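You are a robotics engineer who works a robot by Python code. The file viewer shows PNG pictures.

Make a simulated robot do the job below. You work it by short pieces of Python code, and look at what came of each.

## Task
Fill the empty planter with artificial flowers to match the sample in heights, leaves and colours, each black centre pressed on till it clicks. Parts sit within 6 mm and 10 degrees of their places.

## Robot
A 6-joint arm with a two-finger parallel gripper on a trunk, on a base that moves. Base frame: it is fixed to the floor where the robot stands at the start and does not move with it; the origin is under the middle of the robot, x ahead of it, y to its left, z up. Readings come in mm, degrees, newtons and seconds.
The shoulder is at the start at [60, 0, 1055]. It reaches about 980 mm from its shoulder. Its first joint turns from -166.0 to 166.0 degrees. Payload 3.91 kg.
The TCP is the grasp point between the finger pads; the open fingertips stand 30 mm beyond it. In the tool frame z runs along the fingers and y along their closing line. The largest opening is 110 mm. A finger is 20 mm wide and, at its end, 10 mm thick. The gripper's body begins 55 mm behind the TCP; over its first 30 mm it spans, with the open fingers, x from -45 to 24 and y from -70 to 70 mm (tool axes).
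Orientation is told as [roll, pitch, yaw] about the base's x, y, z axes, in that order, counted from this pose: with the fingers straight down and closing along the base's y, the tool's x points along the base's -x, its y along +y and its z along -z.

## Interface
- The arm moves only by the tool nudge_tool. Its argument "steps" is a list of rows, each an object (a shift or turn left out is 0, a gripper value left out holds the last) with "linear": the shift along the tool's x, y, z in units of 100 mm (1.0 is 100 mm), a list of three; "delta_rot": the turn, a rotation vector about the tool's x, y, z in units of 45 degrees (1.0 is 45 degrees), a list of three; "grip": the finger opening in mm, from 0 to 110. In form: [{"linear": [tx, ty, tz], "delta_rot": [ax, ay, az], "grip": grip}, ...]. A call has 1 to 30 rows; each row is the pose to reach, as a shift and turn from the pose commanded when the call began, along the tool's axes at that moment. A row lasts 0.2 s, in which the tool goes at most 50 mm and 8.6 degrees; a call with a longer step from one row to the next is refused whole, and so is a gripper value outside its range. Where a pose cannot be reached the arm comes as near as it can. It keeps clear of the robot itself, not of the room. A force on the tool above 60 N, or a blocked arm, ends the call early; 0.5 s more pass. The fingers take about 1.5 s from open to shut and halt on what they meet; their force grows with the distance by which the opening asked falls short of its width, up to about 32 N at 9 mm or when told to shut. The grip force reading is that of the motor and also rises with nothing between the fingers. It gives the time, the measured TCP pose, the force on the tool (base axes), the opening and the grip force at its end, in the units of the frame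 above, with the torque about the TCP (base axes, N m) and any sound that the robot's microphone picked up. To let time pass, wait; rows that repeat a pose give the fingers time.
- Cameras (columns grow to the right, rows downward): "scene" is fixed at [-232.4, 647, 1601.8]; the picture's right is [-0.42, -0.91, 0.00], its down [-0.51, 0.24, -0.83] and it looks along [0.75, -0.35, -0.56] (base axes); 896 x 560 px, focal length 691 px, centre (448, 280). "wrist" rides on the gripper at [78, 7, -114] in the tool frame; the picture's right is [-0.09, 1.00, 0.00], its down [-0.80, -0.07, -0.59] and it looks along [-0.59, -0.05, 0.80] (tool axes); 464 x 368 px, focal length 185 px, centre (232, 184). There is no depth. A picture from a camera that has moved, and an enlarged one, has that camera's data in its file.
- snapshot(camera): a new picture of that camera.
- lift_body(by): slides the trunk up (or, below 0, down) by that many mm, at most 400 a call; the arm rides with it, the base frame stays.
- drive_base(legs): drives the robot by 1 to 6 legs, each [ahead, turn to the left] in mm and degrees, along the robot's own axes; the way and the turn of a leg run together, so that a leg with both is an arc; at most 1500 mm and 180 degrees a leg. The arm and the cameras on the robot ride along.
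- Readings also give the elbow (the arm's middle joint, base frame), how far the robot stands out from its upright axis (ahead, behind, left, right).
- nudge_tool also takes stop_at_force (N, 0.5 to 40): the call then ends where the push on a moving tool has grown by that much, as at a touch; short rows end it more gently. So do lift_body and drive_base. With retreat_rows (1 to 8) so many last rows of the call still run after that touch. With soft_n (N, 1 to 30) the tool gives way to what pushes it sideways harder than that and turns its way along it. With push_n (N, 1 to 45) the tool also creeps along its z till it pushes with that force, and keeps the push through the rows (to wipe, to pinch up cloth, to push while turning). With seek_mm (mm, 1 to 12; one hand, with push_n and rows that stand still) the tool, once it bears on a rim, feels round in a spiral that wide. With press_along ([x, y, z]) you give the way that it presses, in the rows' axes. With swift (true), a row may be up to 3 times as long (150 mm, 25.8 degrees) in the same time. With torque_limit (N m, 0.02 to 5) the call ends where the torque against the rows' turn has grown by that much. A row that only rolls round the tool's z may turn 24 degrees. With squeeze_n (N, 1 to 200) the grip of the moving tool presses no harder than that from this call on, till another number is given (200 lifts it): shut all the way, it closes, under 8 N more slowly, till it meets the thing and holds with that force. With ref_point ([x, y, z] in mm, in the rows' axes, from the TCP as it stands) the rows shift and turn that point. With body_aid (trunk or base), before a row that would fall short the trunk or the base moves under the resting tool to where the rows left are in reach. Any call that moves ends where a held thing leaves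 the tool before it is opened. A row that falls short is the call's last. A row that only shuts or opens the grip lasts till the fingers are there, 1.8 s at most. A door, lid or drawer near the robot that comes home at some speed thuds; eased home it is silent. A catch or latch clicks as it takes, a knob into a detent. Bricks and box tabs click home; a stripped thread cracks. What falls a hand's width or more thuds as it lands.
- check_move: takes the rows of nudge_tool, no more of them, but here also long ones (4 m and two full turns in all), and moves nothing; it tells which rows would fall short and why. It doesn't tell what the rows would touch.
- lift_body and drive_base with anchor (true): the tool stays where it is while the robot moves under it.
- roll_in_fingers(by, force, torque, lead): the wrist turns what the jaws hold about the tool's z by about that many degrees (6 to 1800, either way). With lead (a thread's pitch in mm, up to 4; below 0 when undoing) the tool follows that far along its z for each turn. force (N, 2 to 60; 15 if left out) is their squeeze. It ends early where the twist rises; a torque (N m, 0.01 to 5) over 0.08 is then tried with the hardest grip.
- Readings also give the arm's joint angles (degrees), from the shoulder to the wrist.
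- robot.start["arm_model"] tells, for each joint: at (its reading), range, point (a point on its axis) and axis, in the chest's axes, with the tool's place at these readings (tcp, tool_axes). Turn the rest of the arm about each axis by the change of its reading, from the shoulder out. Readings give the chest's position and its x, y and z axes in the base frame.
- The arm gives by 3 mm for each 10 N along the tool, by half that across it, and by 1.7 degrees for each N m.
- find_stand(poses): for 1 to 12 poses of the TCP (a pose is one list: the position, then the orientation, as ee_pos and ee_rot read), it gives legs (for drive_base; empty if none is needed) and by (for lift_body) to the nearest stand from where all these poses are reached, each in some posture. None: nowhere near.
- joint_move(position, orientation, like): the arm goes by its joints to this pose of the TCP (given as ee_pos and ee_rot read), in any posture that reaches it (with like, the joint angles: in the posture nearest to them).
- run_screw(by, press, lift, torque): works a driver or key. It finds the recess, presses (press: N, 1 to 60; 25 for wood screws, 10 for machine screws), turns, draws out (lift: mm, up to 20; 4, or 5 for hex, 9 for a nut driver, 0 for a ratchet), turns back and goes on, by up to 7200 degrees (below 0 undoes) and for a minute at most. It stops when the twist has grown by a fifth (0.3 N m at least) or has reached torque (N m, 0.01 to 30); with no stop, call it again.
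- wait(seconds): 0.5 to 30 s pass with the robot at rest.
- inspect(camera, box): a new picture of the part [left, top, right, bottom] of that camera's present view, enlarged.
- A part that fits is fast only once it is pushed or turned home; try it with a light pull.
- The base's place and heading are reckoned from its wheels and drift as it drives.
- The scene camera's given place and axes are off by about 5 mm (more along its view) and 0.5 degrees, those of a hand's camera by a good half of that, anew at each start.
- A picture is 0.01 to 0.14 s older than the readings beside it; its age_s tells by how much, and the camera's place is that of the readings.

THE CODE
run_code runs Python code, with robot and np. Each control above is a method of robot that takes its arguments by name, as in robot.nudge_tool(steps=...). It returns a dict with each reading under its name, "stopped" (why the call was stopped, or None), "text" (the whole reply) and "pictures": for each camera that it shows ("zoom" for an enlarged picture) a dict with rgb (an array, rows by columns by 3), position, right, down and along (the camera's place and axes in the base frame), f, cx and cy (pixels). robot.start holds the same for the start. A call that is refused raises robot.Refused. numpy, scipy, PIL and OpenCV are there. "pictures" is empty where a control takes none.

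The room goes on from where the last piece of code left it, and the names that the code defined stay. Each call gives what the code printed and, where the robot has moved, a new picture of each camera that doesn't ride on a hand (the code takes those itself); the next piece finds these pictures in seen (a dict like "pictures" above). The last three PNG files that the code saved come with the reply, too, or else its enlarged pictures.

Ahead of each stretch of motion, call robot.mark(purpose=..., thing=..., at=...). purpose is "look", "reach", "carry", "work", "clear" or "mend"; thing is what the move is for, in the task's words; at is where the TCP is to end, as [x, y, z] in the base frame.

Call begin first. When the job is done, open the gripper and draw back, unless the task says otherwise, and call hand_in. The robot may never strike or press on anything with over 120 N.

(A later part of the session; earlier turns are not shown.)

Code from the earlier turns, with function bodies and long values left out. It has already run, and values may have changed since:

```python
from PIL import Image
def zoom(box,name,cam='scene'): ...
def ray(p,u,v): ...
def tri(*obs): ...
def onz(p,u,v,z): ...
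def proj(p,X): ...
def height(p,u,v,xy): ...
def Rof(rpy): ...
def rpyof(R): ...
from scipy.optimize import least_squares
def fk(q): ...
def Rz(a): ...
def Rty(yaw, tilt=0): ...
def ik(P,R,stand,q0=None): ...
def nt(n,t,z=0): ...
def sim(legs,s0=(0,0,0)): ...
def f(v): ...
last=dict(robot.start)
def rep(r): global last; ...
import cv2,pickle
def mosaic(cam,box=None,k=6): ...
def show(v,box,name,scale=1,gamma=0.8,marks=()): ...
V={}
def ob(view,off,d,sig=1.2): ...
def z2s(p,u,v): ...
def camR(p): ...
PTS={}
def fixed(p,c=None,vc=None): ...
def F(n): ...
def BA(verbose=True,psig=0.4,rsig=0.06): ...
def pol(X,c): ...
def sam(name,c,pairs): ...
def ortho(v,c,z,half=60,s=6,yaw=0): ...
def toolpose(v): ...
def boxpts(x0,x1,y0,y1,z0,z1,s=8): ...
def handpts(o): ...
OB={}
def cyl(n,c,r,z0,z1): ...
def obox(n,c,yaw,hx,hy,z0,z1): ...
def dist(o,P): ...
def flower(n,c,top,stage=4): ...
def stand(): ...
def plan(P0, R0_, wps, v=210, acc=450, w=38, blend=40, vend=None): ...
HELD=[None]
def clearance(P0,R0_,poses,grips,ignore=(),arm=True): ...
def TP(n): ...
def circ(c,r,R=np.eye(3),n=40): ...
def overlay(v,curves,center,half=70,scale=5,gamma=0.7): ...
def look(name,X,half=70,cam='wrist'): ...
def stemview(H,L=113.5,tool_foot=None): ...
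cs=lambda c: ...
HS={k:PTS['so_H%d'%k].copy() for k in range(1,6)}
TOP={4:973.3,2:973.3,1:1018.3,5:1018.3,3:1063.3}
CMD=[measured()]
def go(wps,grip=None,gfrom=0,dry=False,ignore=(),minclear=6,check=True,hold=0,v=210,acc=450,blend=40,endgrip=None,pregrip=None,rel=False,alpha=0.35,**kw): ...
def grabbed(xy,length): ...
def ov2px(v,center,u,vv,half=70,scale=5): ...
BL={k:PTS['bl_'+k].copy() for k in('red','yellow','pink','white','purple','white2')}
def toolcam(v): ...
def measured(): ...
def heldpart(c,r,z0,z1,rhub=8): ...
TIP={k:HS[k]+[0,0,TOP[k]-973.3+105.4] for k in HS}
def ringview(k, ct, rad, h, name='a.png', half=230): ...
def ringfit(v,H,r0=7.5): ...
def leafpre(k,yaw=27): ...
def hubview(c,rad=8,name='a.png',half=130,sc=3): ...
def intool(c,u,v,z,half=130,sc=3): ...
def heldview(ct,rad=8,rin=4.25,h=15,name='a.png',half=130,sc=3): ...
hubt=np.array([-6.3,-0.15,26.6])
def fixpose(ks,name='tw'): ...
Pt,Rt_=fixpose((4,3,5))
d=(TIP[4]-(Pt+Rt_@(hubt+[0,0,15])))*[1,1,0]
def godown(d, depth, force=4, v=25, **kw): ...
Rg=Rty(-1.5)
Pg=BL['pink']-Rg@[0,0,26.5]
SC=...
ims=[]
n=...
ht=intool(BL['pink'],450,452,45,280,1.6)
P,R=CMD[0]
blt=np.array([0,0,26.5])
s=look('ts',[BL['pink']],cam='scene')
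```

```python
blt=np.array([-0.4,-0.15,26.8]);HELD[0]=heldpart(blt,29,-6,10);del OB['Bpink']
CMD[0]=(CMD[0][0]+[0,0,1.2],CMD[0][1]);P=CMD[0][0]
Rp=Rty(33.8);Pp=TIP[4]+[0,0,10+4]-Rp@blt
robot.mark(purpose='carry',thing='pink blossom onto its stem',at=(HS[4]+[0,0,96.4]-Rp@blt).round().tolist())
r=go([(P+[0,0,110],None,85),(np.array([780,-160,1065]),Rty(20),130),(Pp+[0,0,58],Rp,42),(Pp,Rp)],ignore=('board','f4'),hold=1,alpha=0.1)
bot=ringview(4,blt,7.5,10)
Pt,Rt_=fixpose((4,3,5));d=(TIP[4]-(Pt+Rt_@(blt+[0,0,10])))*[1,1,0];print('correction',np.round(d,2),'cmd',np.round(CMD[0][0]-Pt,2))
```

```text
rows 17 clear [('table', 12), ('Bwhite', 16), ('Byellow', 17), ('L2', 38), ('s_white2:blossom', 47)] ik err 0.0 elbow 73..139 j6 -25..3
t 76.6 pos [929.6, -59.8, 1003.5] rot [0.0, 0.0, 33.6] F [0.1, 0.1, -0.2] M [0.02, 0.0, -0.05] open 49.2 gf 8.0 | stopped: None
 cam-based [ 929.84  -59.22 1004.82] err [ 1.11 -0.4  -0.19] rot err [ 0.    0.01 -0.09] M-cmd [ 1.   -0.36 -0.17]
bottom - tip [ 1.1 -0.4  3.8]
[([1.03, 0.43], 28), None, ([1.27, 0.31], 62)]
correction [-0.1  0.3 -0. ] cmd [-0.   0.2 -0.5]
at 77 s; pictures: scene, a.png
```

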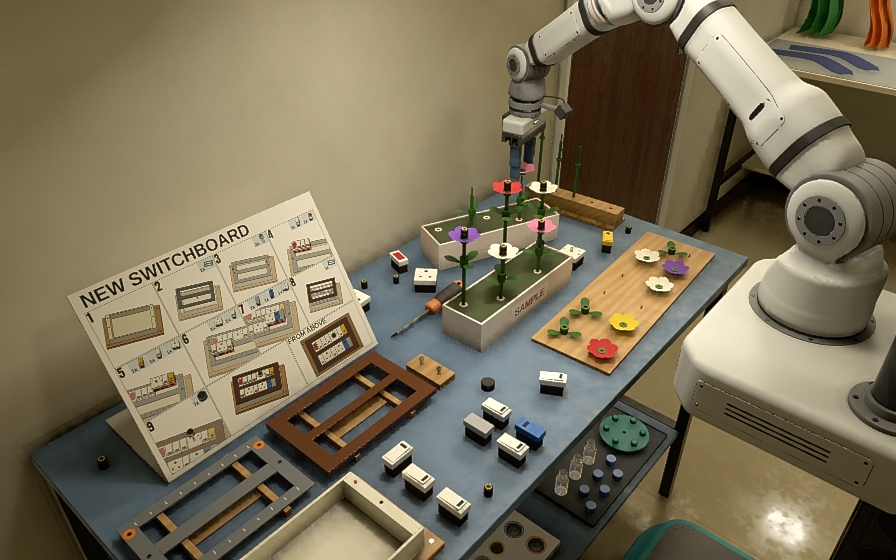

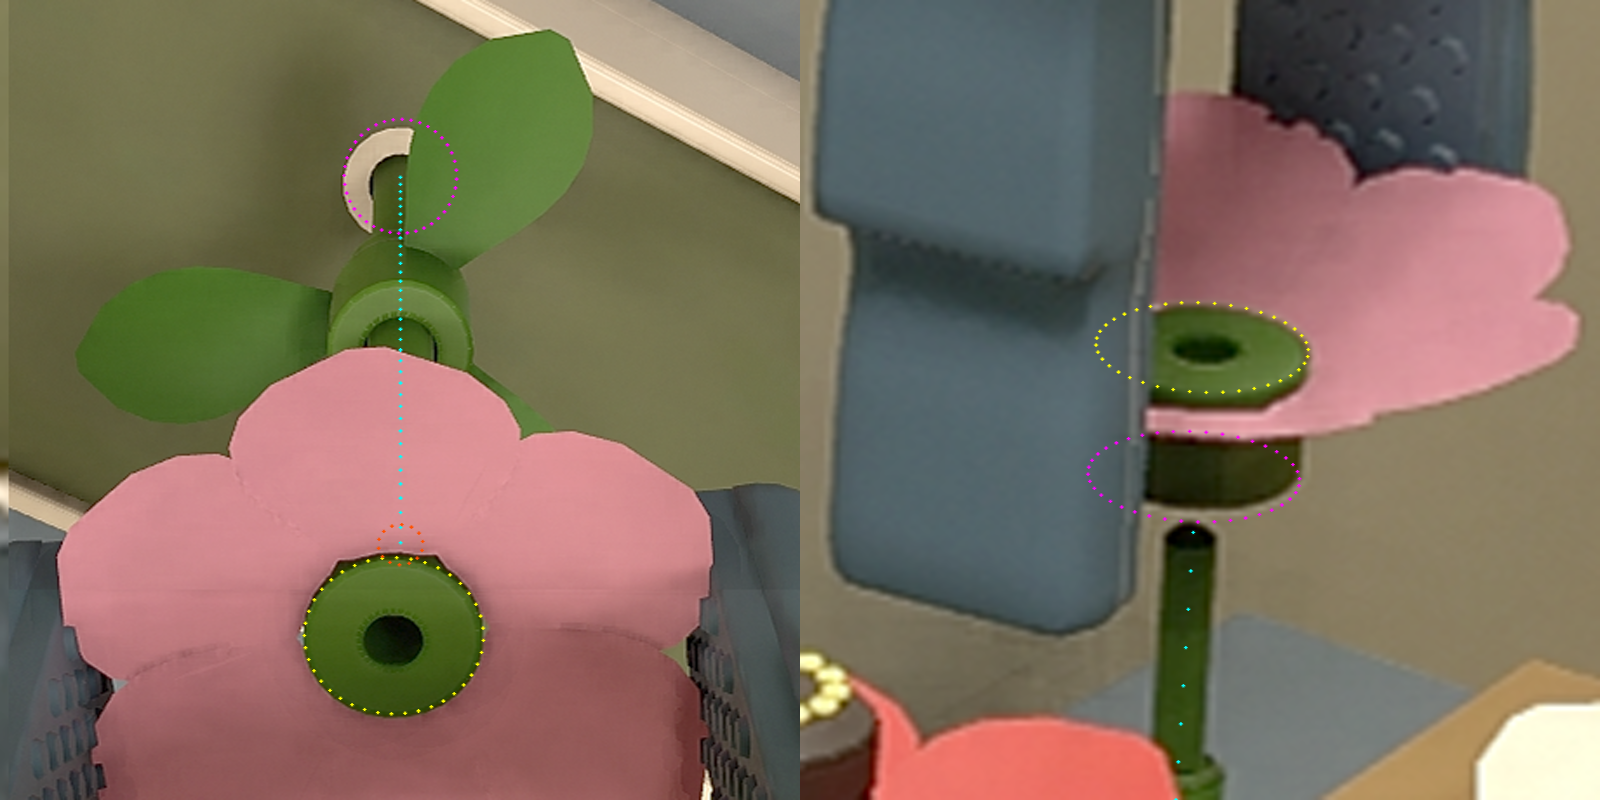

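```python
CMD[0]=(np.r_[Pt[:2],CMD[0][0][2]],CMD[0][1])
r=godown(d,25,force=2.5,v=20)
P,R=measured();print('hub top above soil',P+R@blt-HS[4])
heldview(blt,7.5,2.4,10,half=280,sc=1.6)
```

```text
t 78.8 pos [928.2, -58.9, 980.9] rot [0.0, 0.0, 33.6] F [-0.9, -0.2, 0.8] M [-0.01, -0.03, -0.03] open 49.2 gf 8.4 | stopped: stopped in row 7: the force on the tool changed by as much as was asked; the commanded pose now lies on the row's line, as far along as the tool got
 cam-based [928.44 -59.16 981.35] err [-0.3  -0.33  1.36] rot err [ 0.04  0.07 -0.15] M-cmd [0. 0. 0.]
  ["stopped in row 7: the force on the tool changed by as much as was asked; the commanded pose now lies on the row's line, as far along as the tool got"]
hub top above soil [-0.3 -0.3 95.7]
at 79 s; pictures: scene, a.png
```

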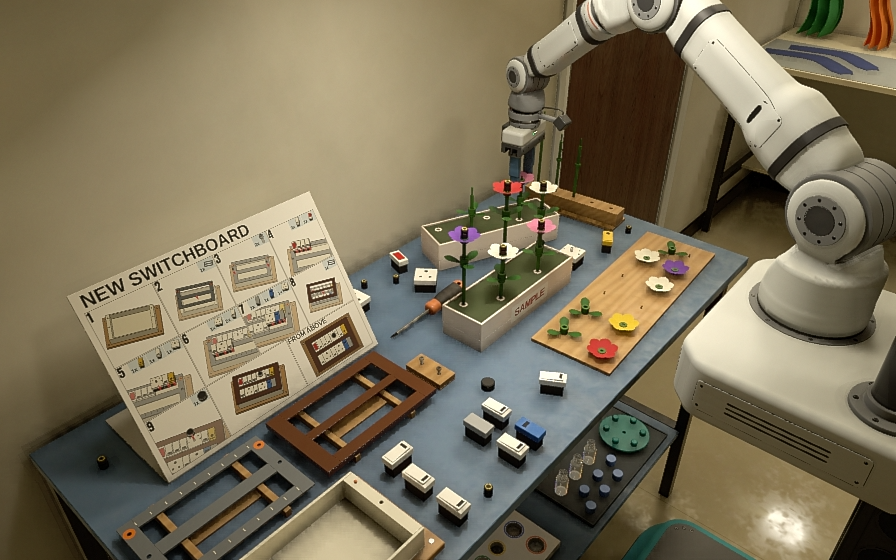

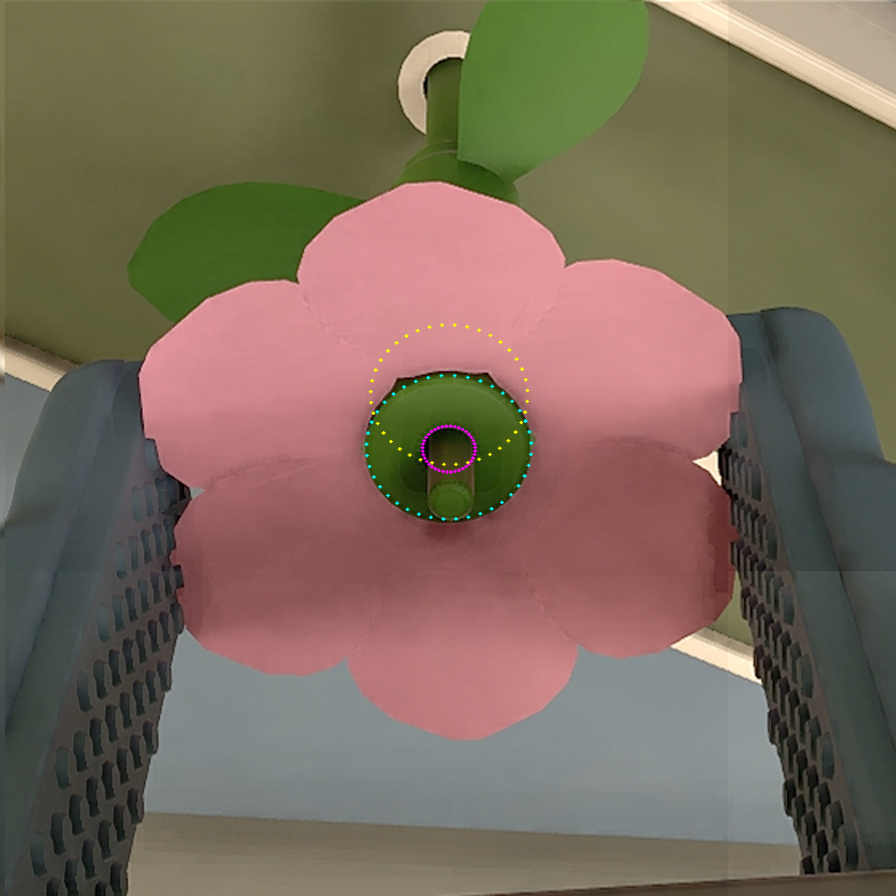

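```python
HELD[0]=None;flower('f4',HS[4],TOP[4],3)
P,R=CMD[0]
robot.mark(purpose='clear',thing='pink blossom on its stem',at=(P+[0,0,60]).round().tolist())
r=go([],endgrip=60)
CP={k:PTS['cap_'+k].copy() for k in 'ABCDE'}
obox('ymod',(826,-225),-30,25,14,790,833);obox('dimmer',(806,-120),27,28,28,790,842)
capt=np.array([0,0,19.7])
Rg=Rty(29);Pg=CP['A']-Rg@capt
robot.mark(purpose='reach',thing='black centre for the pink flower',at=Pg.round().tolist())
r=go([(P+[0,0,65],None,40),(Pg+[0,0,170],Rg,130),(Pg+[0,0,17],Rg)],ignore=('f4',),hold=1,alpha=0.1,grip=24,gfrom=4)
w=hubview(CP['A'],6.7)
```

```text
t 79.3 pos [928.3, -58.8, 980.5] rot [0.0, 0.0, 33.6] F [-0.8, -0.1, -0.3] M [-0.02, 0.0, -0.01] open 60.2 gf 0.0 | stopped: None
 cam-based [928.53 -59.06 980.94] err [-0.21 -0.24 -0.17] rot err [ 0.03  0.08 -0.15] M-cmd [-0.21 -0.24 -0.17]
  ['mean force: [0.22, 0.17, 0.97]']
rows 15 clear [('rack', 18), ('table', 26), ('board', 32), ('ymod', 43), ('f2:leaf', 58)] ik err 0.0 elbow 73..86 j6 -44..-25
t 83.1 pos [867.1, -316.7, 850.6] rot [-0.1, 0.1, 29.1] F [0.4, 0.7, 0.2] M [-0.01, -0.03, -0.02] open 24.9 gf 0.0 | stopped: None
 cam-based [ 866.01 -316.75  851.12] err [-0.61 -0.41  1.37] rot err [-0.19  0.09  0.06] M-cmd [-0.55 -0.37  1.24]
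predicted in tool [-1.7 -0.2 38.1]
at 83 s; pictures: scene, a.png
```

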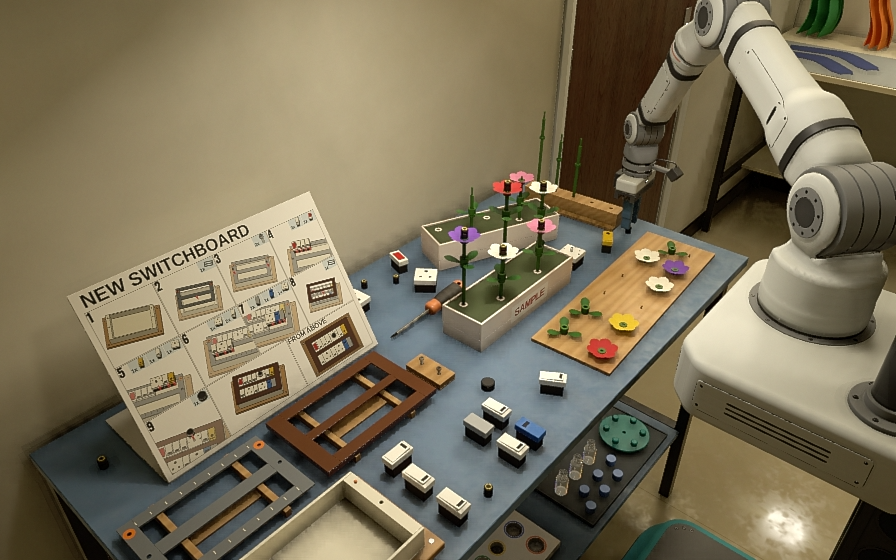

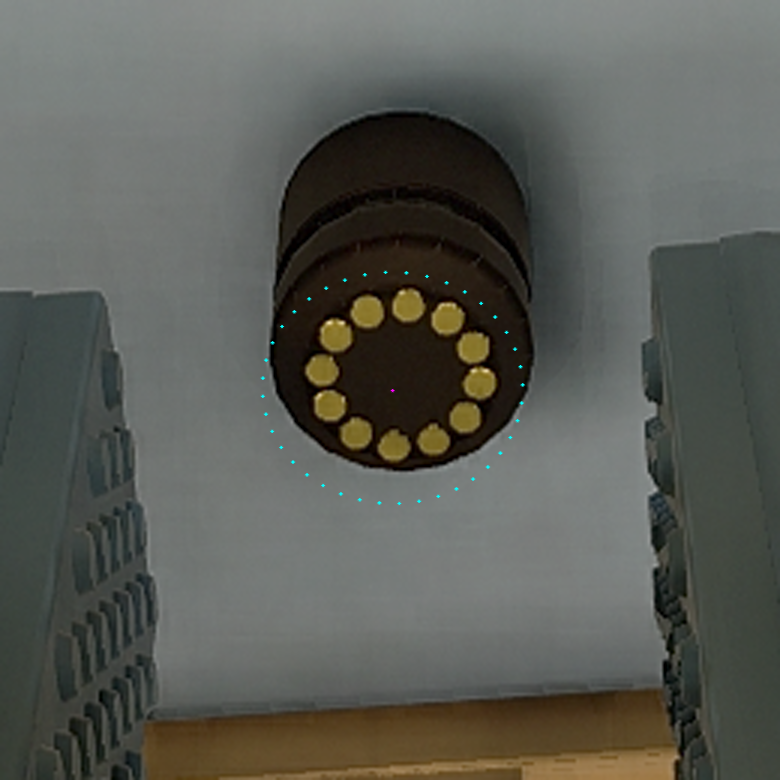

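```python
from scipy import ndimage as ndi
def dots(v,uv,half=60):
    l,t=int(uv[0]-half),int(uv[1]-half);a=v['rgb'][t:t+2*half,l:l+2*half].astype(float)
    m=(a[...,0]>1.5*a[...,2])&(a[...,1]>1.45*a[...,2])&(a[...,0]>0.85*a[...,1])&(a[...,1]>0.72*a[...,0])&(a[...,0]>0.55*np.percentile(a[...,0][a[...,0]>1.5*a[...,2]],97))
    lab,n=ndi.label(ndi.binary_opening(m,iterations=1));ar=ndi.sum(m,lab,range(1,n+1));c=np.array(ndi.center_of_mass(m,lab,range(1,n+1)))
    k=(ar>0.4*np.median(ar))&(ar<2*np.median(ar));return c[k][:,::-1]+[l+.5,t+.5]
def capfit(name,guess_t,z):
    tc=toolcam(V[name]);D=dots(tc,proj(tc,guess_t));X=np.array([onz(tc,u,v,z) for u,v in D])
    f=least_squares(lambda x:np.linalg.norm(X[:,:2]-x[:2],axis=1)-x[2],[*X[:,:2].mean(0),4],loss='cauchy',f_scale=.1)
    print('dots',len(D),'centre',np.round(f.x[:2],2).tolist(),'r',round(f.x[2],3),'res',np.abs(f.fun).max().round(2));return np.r_[f.x[:2],z],f.x[2]
ht,rr=capfit('tw',[-1,0,37.7],37.7)
tc=toolcam(V['tw']);ub=ov2px(F('tw'),CP['A'],405,112,130,3)
for h in (16,17,18,19): print(h,onz(tc,*ub,37.7+h)-ht)
print('side',onz(tc,*ov2px(F('tw'),CP['A'],271,357,130,3),40.2),onz(tc,*ov2px(F('tw'),CP['A'],533,357,130,3),40.2))
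P,R=CMD[0]
r=go([(P+R@(ht-capt),None)],check=False,v=50,acc=200,hold=1,endgrip=0,squeeze_n=200,alpha=0.1)
heldview(capt,6.8,4.1,17.5);ct,rr=capfit('tw',capt,19.7)
```

```text
dots 12 centre [-0.72, 0.28] r 4.059 res 0.06
16 [ 7.4  0.8 16. ]
17 [ 6.9  0.8 17. ]
18 [ 6.5  0.8 18. ]
19 [ 6.   0.7 19. ]
side [-0.3 -6.5 40.2] [-1.5  7.1 40.2]
t 84.9 pos [867.2, -317.3, 832.8] rot [-0.1, 0.2, 29.1] F [-0.3, 0.4, -0.1] M [-0.03, 0.02, 0.01] open 12.4 gf 31.5 | stopped: None
 cam-based [ 866.63 -317.02  832.82] err [-0.42 -1.23  0.94] rot err [-0.14  0.14  0.14] M-cmd [-0.38 -1.11  0.84]
  ['mean force: [0.0, 0.05, 0.02]']
dots 12 centre [-0.45, -0.39] r 4.071 res 0.08
at 85 s; pictures: scene, a.png
```

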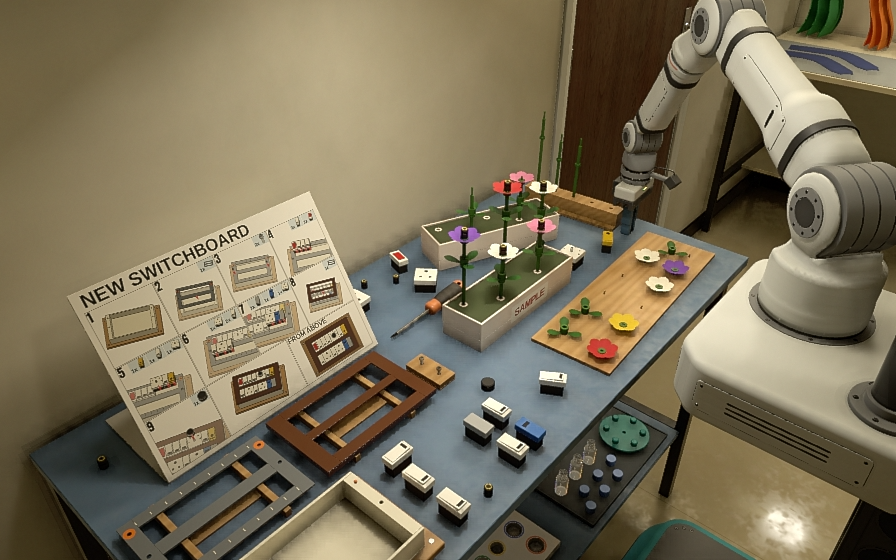

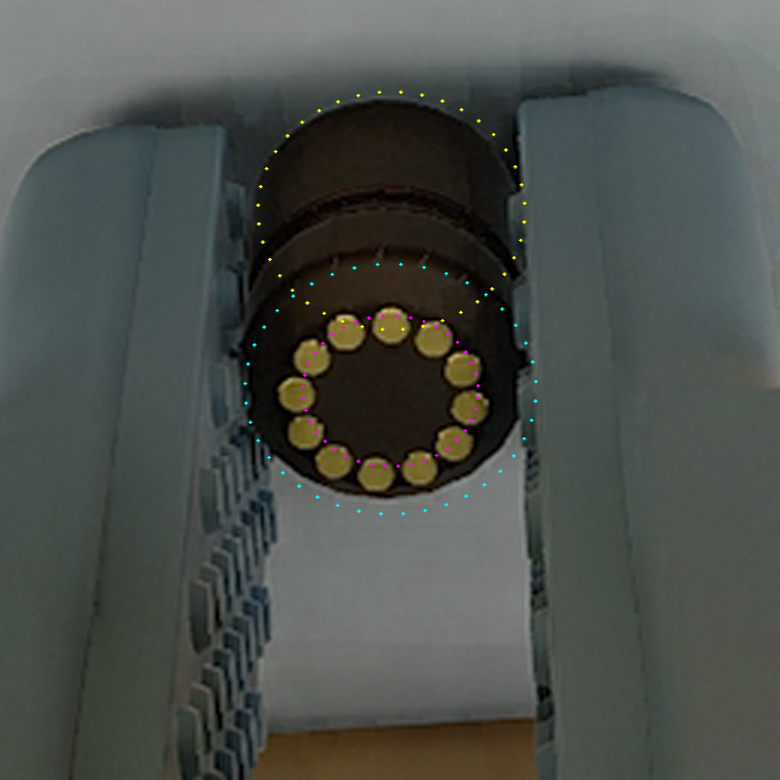

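```python
capt=ct;HELD[0]=heldpart(capt,7,0,17.3,7)
P=CMD[0][0]
Rp=Rty(29);Pp=TIP[4]+[0,0,17.3+4]-Rp@capt
robot.mark(purpose='carry',thing='black centre onto the pink flower',at=(HS[4]+[0,0,114.3]-Rp@capt).round().tolist())
r=go([(P+[0,0,215],None,150),(Pp+[0,0,45],Rp,38),(Pp,Rp)],ignore=('table',),minclear=3,hold=1,alpha=0.1)
bot=ringview(4,capt,6.8,17.3)
Pt,Rt_=fixpose((4,3,5));d=(TIP[4]-(Pt+Rt_@(capt+[0,0,17.3])))*[1,1,0];print('correction',np.round(d,2),'cmd',np.round(CMD[0][0]-Pt,2))
```

```text
rows 16 clear [('f4:blossom', 4), ('f4:tip', 4), ('rack', 17), ('f4:stem', 19), ('board', 29)] ik err 0.0 elbow 73..86 j6 -44..-20
t 88.4 pos [927.1, -59.4, 1005.0] rot [-0.1, 0.2, 29.1] F [0.2, 0.4, -0.1] M [-0.04, 0.0, 0.01] open 12.3 gf 32.1 | stopped: None
 cam-based [ 927.83  -59.16 1005.98] err [-0.74 -0.56  0.77] rot err [-0.13  0.08  0.06] M-cmd [-0.67 -0.51  0.69]
bottom - tip [-0.8 -0.7  4.8]
[([0.12, 0.28], 28), ([0.36, 0.48], 36), ([0.12, 0.07], 64)]
correction [ 0.4  0.7 -0. ] cmd [ 0.2  0.6 -1.1]
at 88 s; pictures: scene, a.png
```

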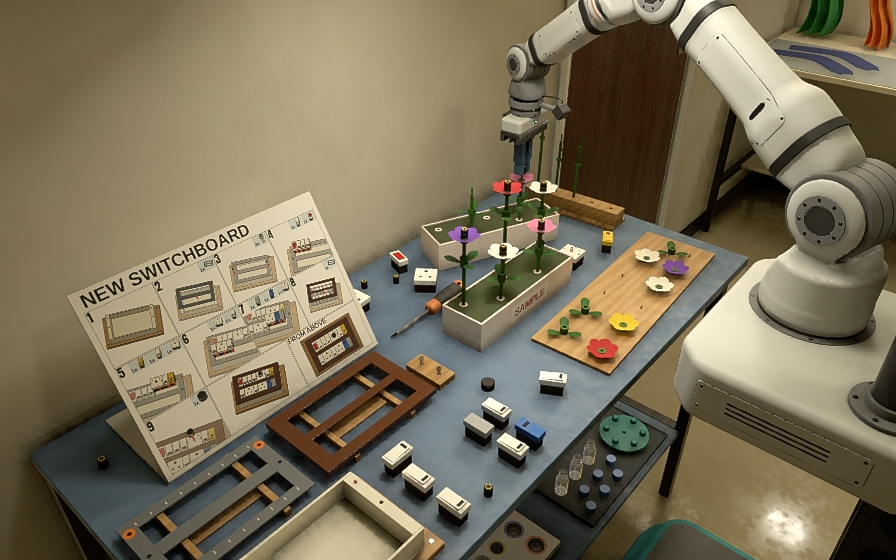

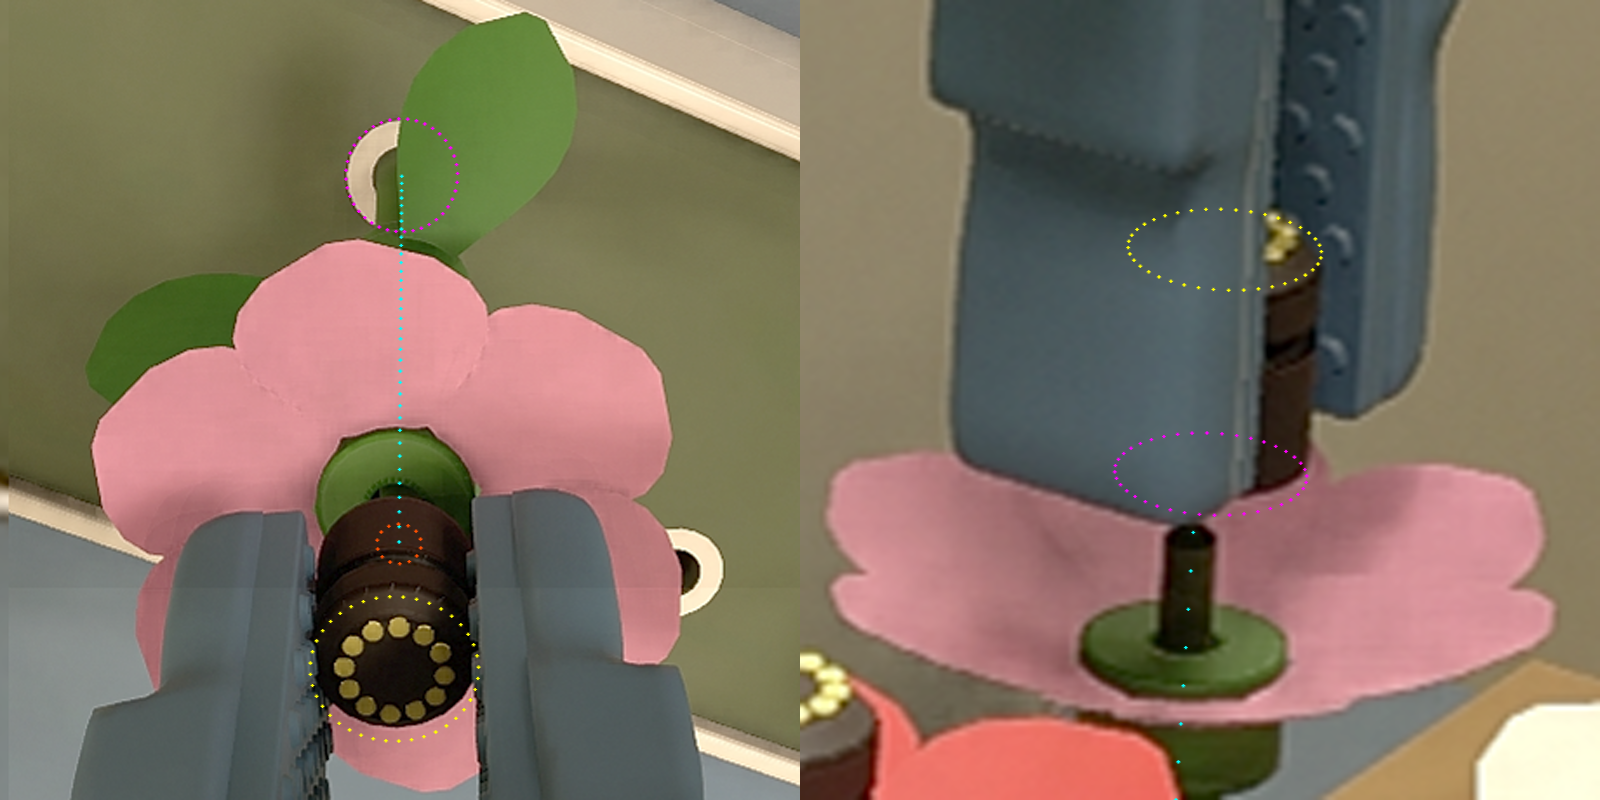

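```python
CMD[0]=(np.r_[Pt[:2],CMD[0][0][2]+0.6],CMD[0][1])
robot.mark(purpose='work',thing='black centre of the pink flower, pressed on till it clicks',at=(HS[4]+[0,0,114.3]-Rp@capt).round().tolist())
r=godown(np.array([0.7,0.87,0]),16,force=4,v=15)
P,R=measured();print('cap top above soil',P+R@capt-HS[4])
bot=ringview(4,capt,6.8,17.3)
```

```text
t 90.4 pos [929.5, -57.5, 993.1] rot [-0.1, 0.1, 29.1] F [-0.4, 0.2, 1.9] M [0.02, -0.05, -0.05] open 12.3 gf 31.9 | stopped: stopped in row 6: the force on the tool changed by as much as was asked; the commanded pose now lies on the row's line, as far along as the tool got
 cam-based [929.25 -57.43 993.18] err [0.31 0.9  3.29] rot err [-0.16  0.1   0.09] M-cmd [0. 0. 0.]
  ["stopped in row 6: the force on the tool changed by as much as was asked; the commanded pose now lies on the row's line, as far along as the tool got"]
cap top above soil [  0.6   1.1 114.7]
bottom - tip [ 0.6  1.1 -8. ]
at 90 s; pictures: scene, a.png
```

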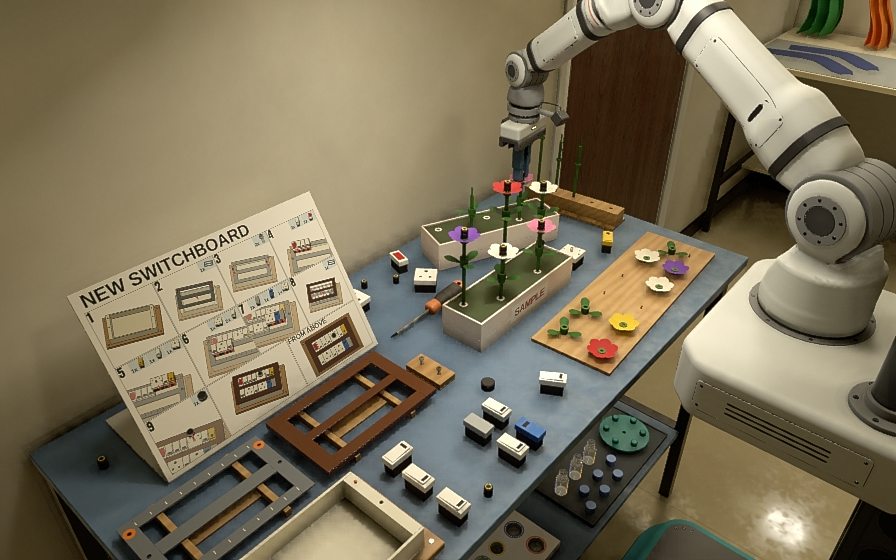

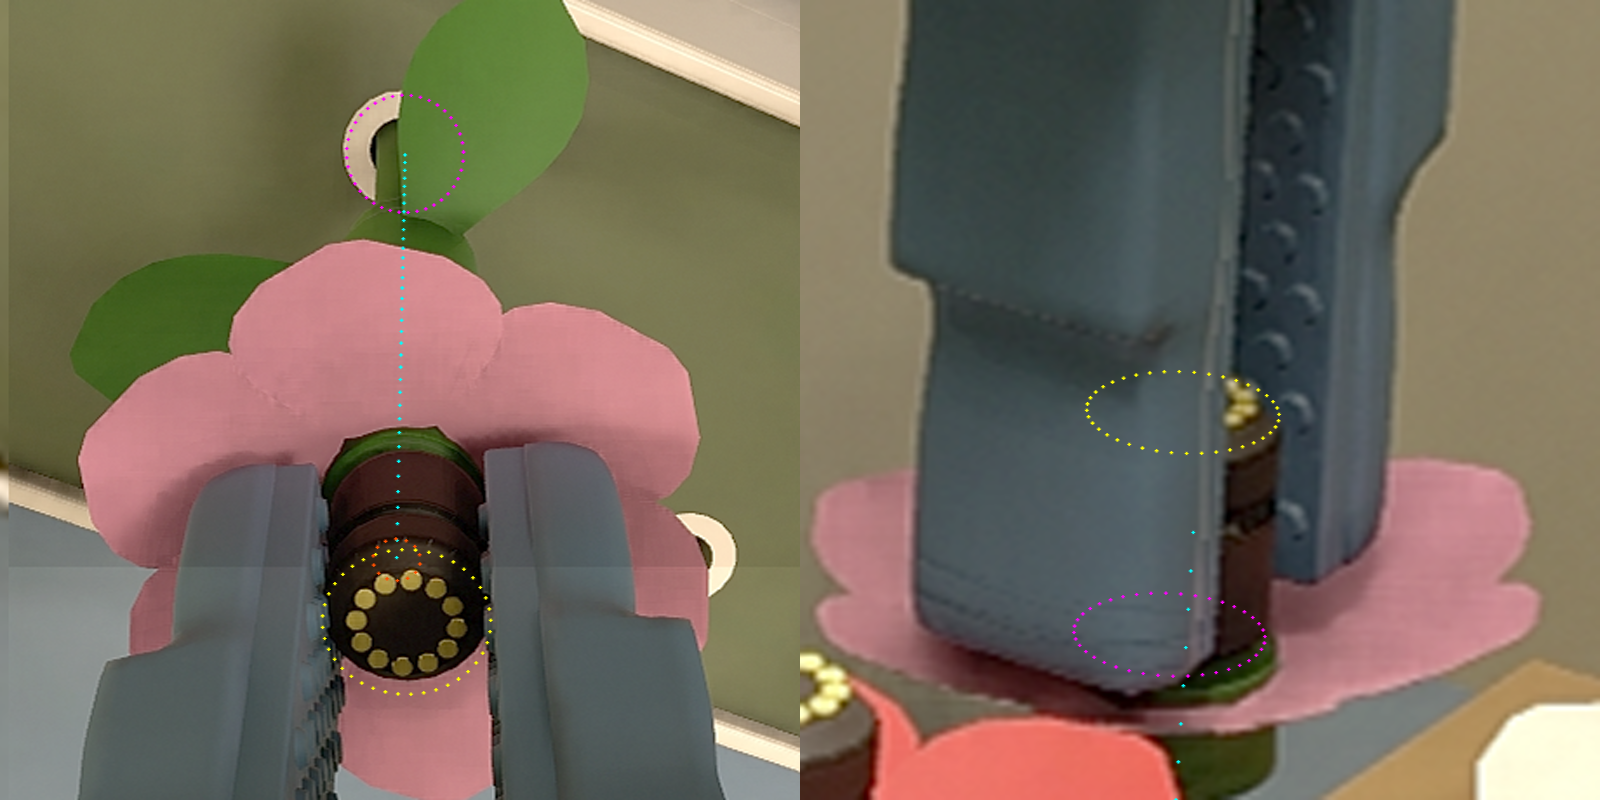

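```python
r=godown(np.array([-0.2,-0.3,0]),7,force=16,v=6)
print(r['text'])
P,R=measured();print('cap top above soil',P+R@capt-HS[4])
heldview(capt,6.8,4.1,17.3);ct,rr=capfit('tw',capt,19.7)
```

```text
t 92.3 pos [928.4, -58.3, 991.7] rot [0.0, -0.2, 29.1] F [0.0, 0.7, 13.1] M [0.04, -0.03, 0.02] open 12.4 gf 32.5 | stopped: None
 cam-based [928.71 -58.06 992.39] err [-0.03  0.58  6.79] rot err [-0.04 -0.18  0.07] M-cmd [-0.03  0.58  6.79]
clock: 92.3
ee_pos: [928.4, -58.3, 991.7]
ee_rot: [0.0, -0.2, 29.1]
force: [0.0, 0.7, 13.1]
torque: [0.04, -0.03, 0.02]
opening: 12.4
grip_force: 32.5
joint angles: [16.1, 53.8, 0.0, 73.3, -0.1, 52.8, -20.2]
elbow: [616.3, -106.1, 1389.0]
joints allow a turn about the tool's z of: [190.0, -150.0]
trunk travel left (down, up): [-608.0, 2.0]
robot x, y, heading: [221.1, -184.6, 24.8]
stands out: [750.0, 260.0, 263.0, 263.0]
chest position: [218.6, -185.5, 1182.8]
chest axes: [[0.907, 0.4211, 0.001], [-0.4211, 0.907, -0.0003], [-0.0011, -0.0001, 1.0]]
cap top above soil [  0.2   0.5 113.9]
dots 5 centre [-0.46, -0.38] r 4.073 res 0.02
at 92 s; pictures: scene, a.png
```

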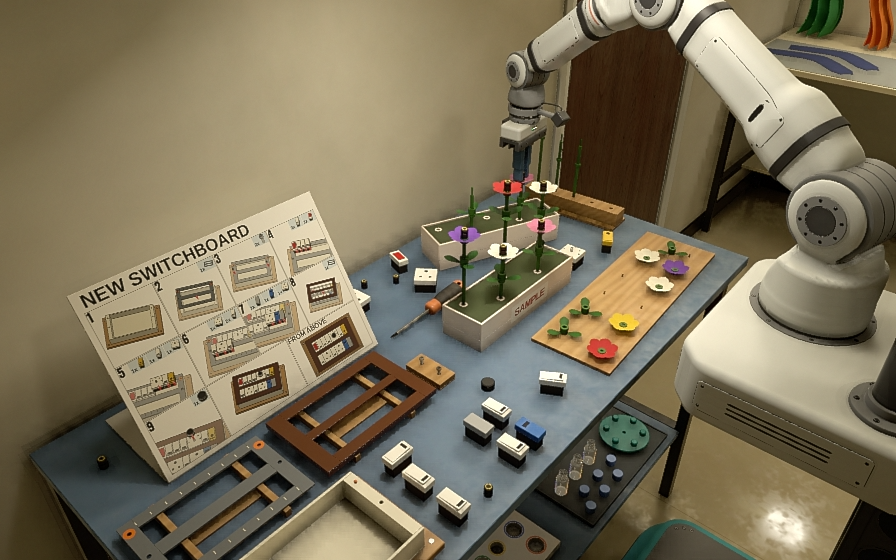

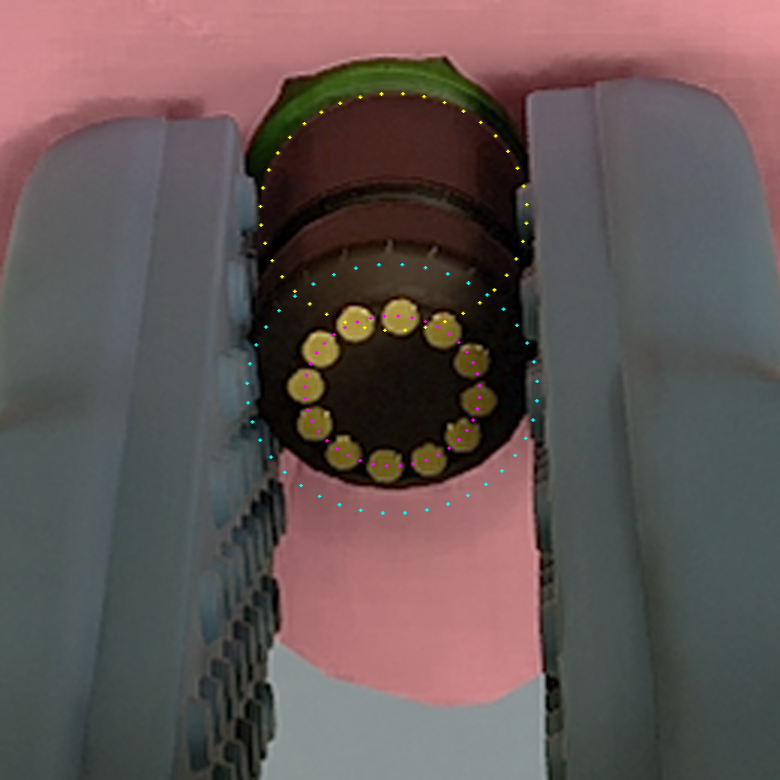

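```python
r=godown(np.zeros(3),6,force=13,v=6)
P,R=measured();print('cap top above soil',P+R@capt-HS[4],[k for k in r if k not in last or 'sound' in k])
heldview(capt,6.8,4.1,17.3);ct,rr=capfit('tw',capt,19.7)
```

```text
t 93.8 pos [929.4, -57.7, 990.6] rot [-0.1, -0.5, 29.1] F [0.6, 0.1, 21.3] M [0.02, 0.03, -0.02] open 12.4 gf 32.0 | stopped: None
 cam-based [929.96 -57.7  991.47] err [ 1.22  0.93 11.86] rot err [ 0.06 -0.42  0.14] M-cmd [ 1.22  0.93 11.86]
  ['heard: snap']
cap top above soil [  1.5   0.9 113. ] []
dots 5 centre [-0.36, -0.44] r 3.968 res 0.03
at 94 s; pictures: scene, a.png
```

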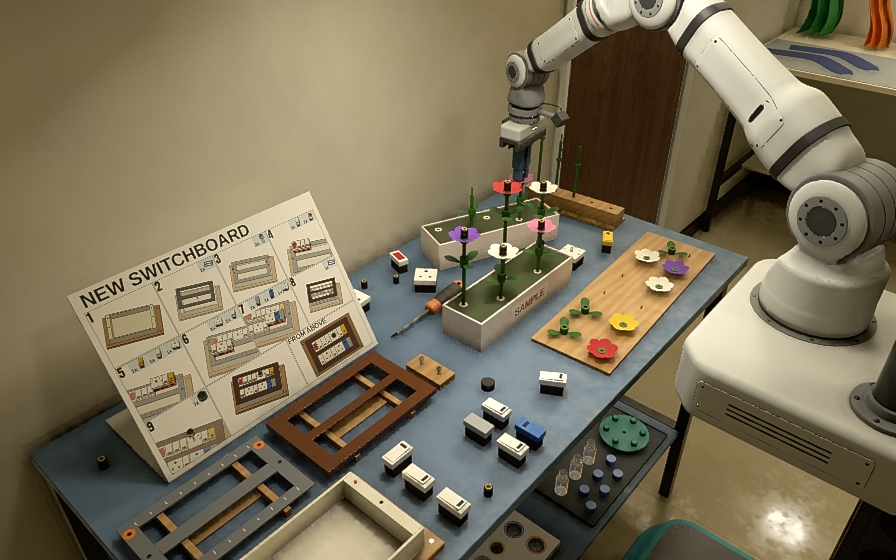

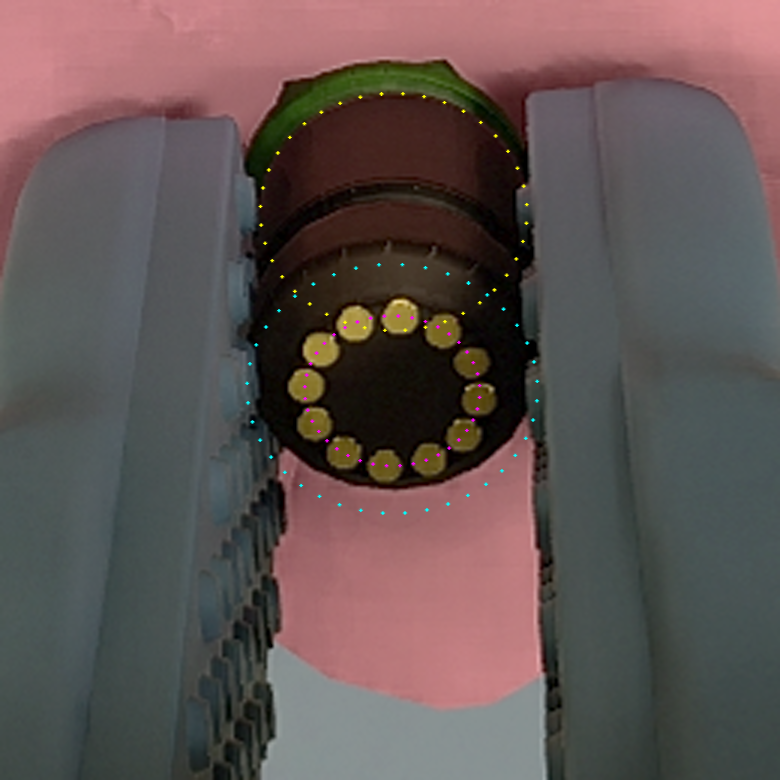

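```python
robot.mark(purpose='work',thing='black centre of the pink flower, light pull to check',at=(HS[4]+[0,0,116]-Rp@capt).round().tolist())
P,R=CMD[0]
r=go([(P+[0,0,14.5],None)],check=False,v=25,alpha=0,hold=2)
P,R=measured();print('cap top above soil',P+R@capt-HS[4])
heldview(capt,6.8,4.1,17.3)
s=look('ts',[HS[4],HS[4]+[0,0,110]],cam='scene')
Image.fromarray(overlay(s,[circ(HS[4]+[0,0,37],6),circ(HS[4]+[0,0,57],8),circ(HS[4]+[0,0,86.4],7.5)],HS[4]+[0,0,60],half=170,scale=2.5)).save('b.png')
```

```text
t 95.2 pos [928.8, -56.2, 994.6] rot [-0.1, 0.2, 29.1] F [-0.1, 0.9, -0.4] M [-0.01, 0.03, -0.01] open 12.3 gf 31.4 | stopped: None
 cam-based [929.24 -57.2  994.83] err [0.5  1.43 0.73] rot err [-0.18  0.13  0.13] M-cmd [0.5  1.43 0.73]
  ['mean force: [0.18, 0.11, 0.02]', 'heard: pop']
cap top above soil [  0.6   1.3 116.3]
at 95 s; pictures: scene, a.png, b.png
```

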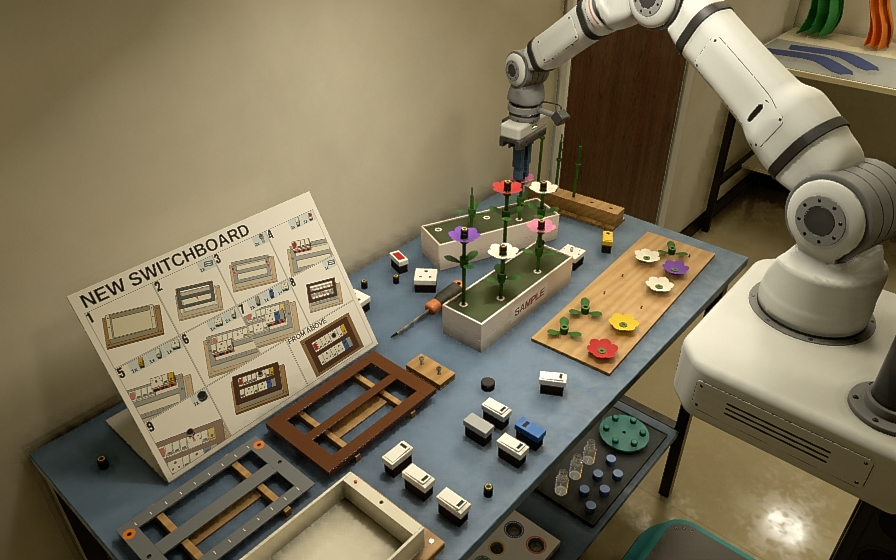

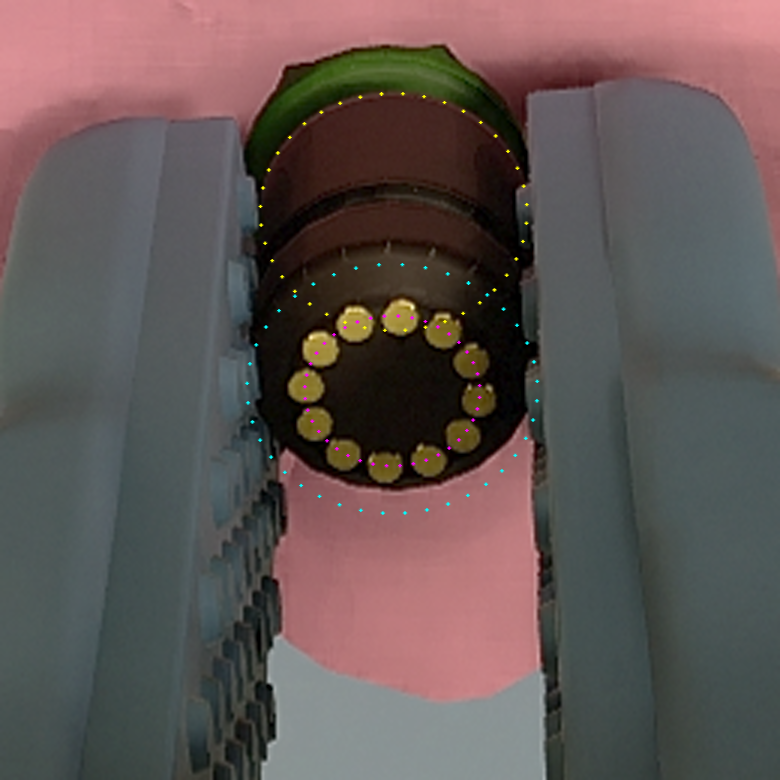

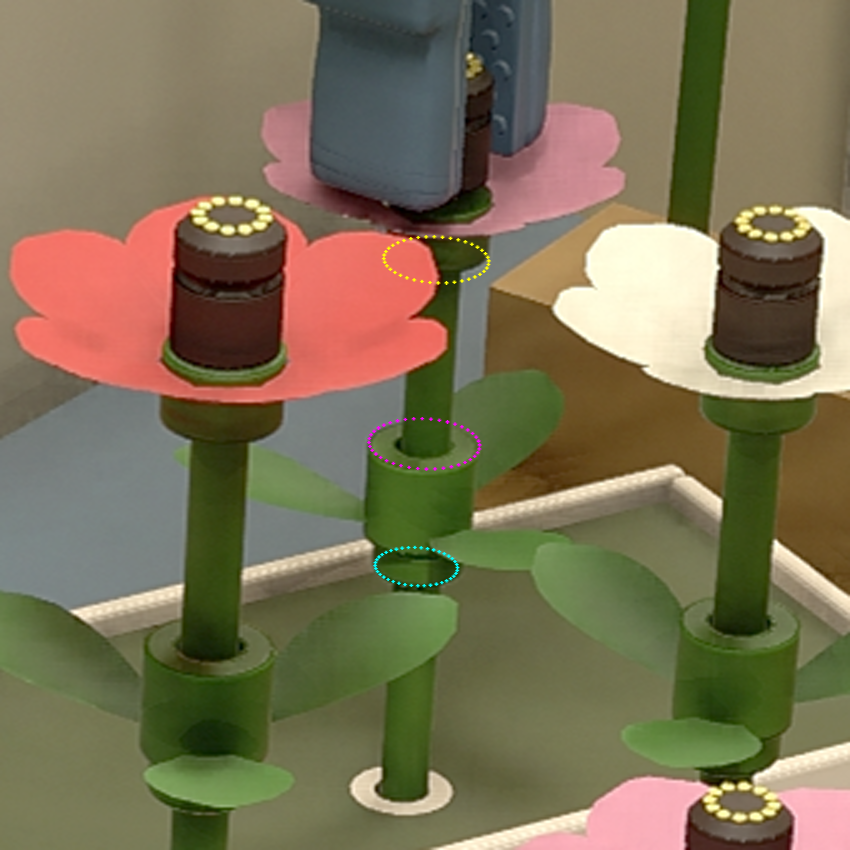

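```python
robot.mark(purpose='work',thing='black centre of the pink flower, lifted clear and pressed home again',at=(HS[4]+[0,0,114.3]-Rp@capt).round().tolist())
P,R=CMD[0]
r=go([(P+[0,0,11.5],None)],check=False,v=40,alpha=0,hold=1)
bot=ringview(4,capt,6.8,17.3)
Pt,Rt_=fixpose((4,3,5));d=(TIP[4]-(Pt+Rt_@(capt+[0,0,17.3])))*[1,1,0];print('correction',np.round(d,2),'cmd',np.round(CMD[0][0]-Pt,2))
```

```text
t 96.3 pos [928.3, -58.1, 1005.9] rot [0.0, 0.2, 29.1] F [0.4, -0.5, -0.1] M [0.02, -0.01, -0.01] open 12.3 gf 32.2 | stopped: None
 cam-based [ 928.32  -59.05 1005.82] err [-0.42 -0.42  0.22] rot err [-0.22  0.15  0.07] M-cmd [-0.42 -0.42  0.22]
bottom - tip [-0.3 -0.6  4.6]
[([-0.73, -1.98], 27), ([-0.75, -2.12], 37), ([-0.9, -1.91], 58)]
correction [-0.5 -0.6 -0. ] cmd [-0.4 -0.8  0.3]
at 96 s; pictures: scene, a.png
```

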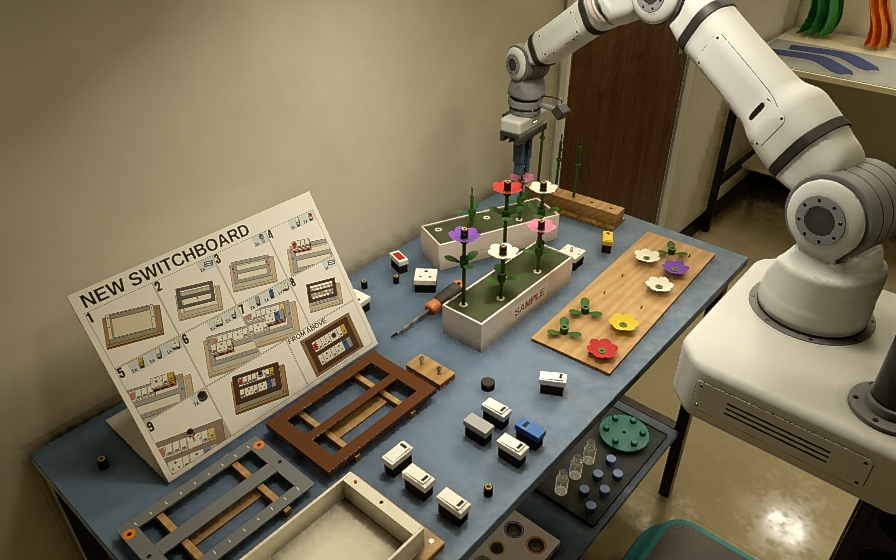

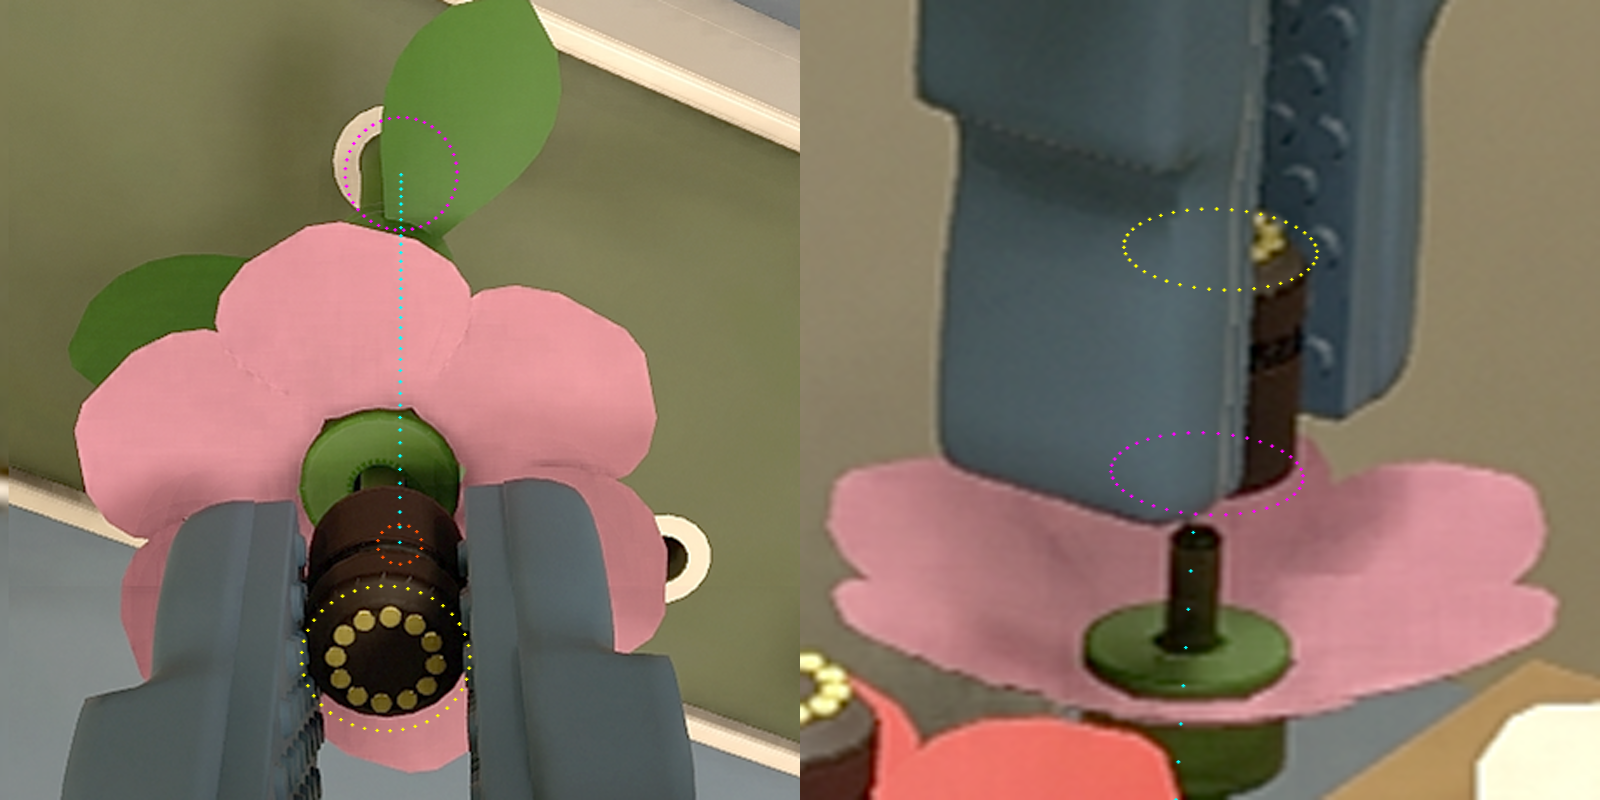

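```python
P,R=CMD[0];d=np.array([0.35,-0.25,0]);z0=P[2]
def press(d,free,extra,force):
    P,R=CMD[0];Rm=R
    zs=list(np.linspace(0,free,int(np.ceil(free/4))+1)[1:])+list(free+np.linspace(0,extra,int(np.ceil(extra/2.2))+1)[1:])+[free+extra]*2
    rows=[dict(linear=(Rm.T@(d+[0,0,-z])/100).tolist(),grip=0.) for z in zs]
    r=rep(robot.nudge_tool(steps=rows,stop_at_force=force));M=measured()[0]
    CMD[0]=(np.r_[(P+d)[:2],(M[2]-0.55*r['force'][2]) if r['stopped'] else P[2]-zs[-1]],R)
    print(' M',M,'cmd',CMD[0][0],[l for l in r['text'].split('\n') if l.startswith(('heard','mean','stopped'))]);return r
r=press(d,12,17,32)
P,R=measured();print('cap top above soil',P+R@capt-HS[4])
heldview(capt,6.8,4.1,17.3)
```

```text
t 99.0 pos [930.3, -58.0, 992.1] rot [-0.2, -0.5, 29.1] F [0.6, 0.1, 26.4] M [-0.01, 0.03, -0.04] open 12.4 gf 31.4 | stopped: None
 M [930.  -58.1 992.5] cmd [929.1 -58.9 976.6] ['mean force: [-0.15, 0.45, 26.93]', 'heard: snap']
cap top above soil [  1.6   0.5 114. ]
at 99 s; pictures: scene, a.png
```

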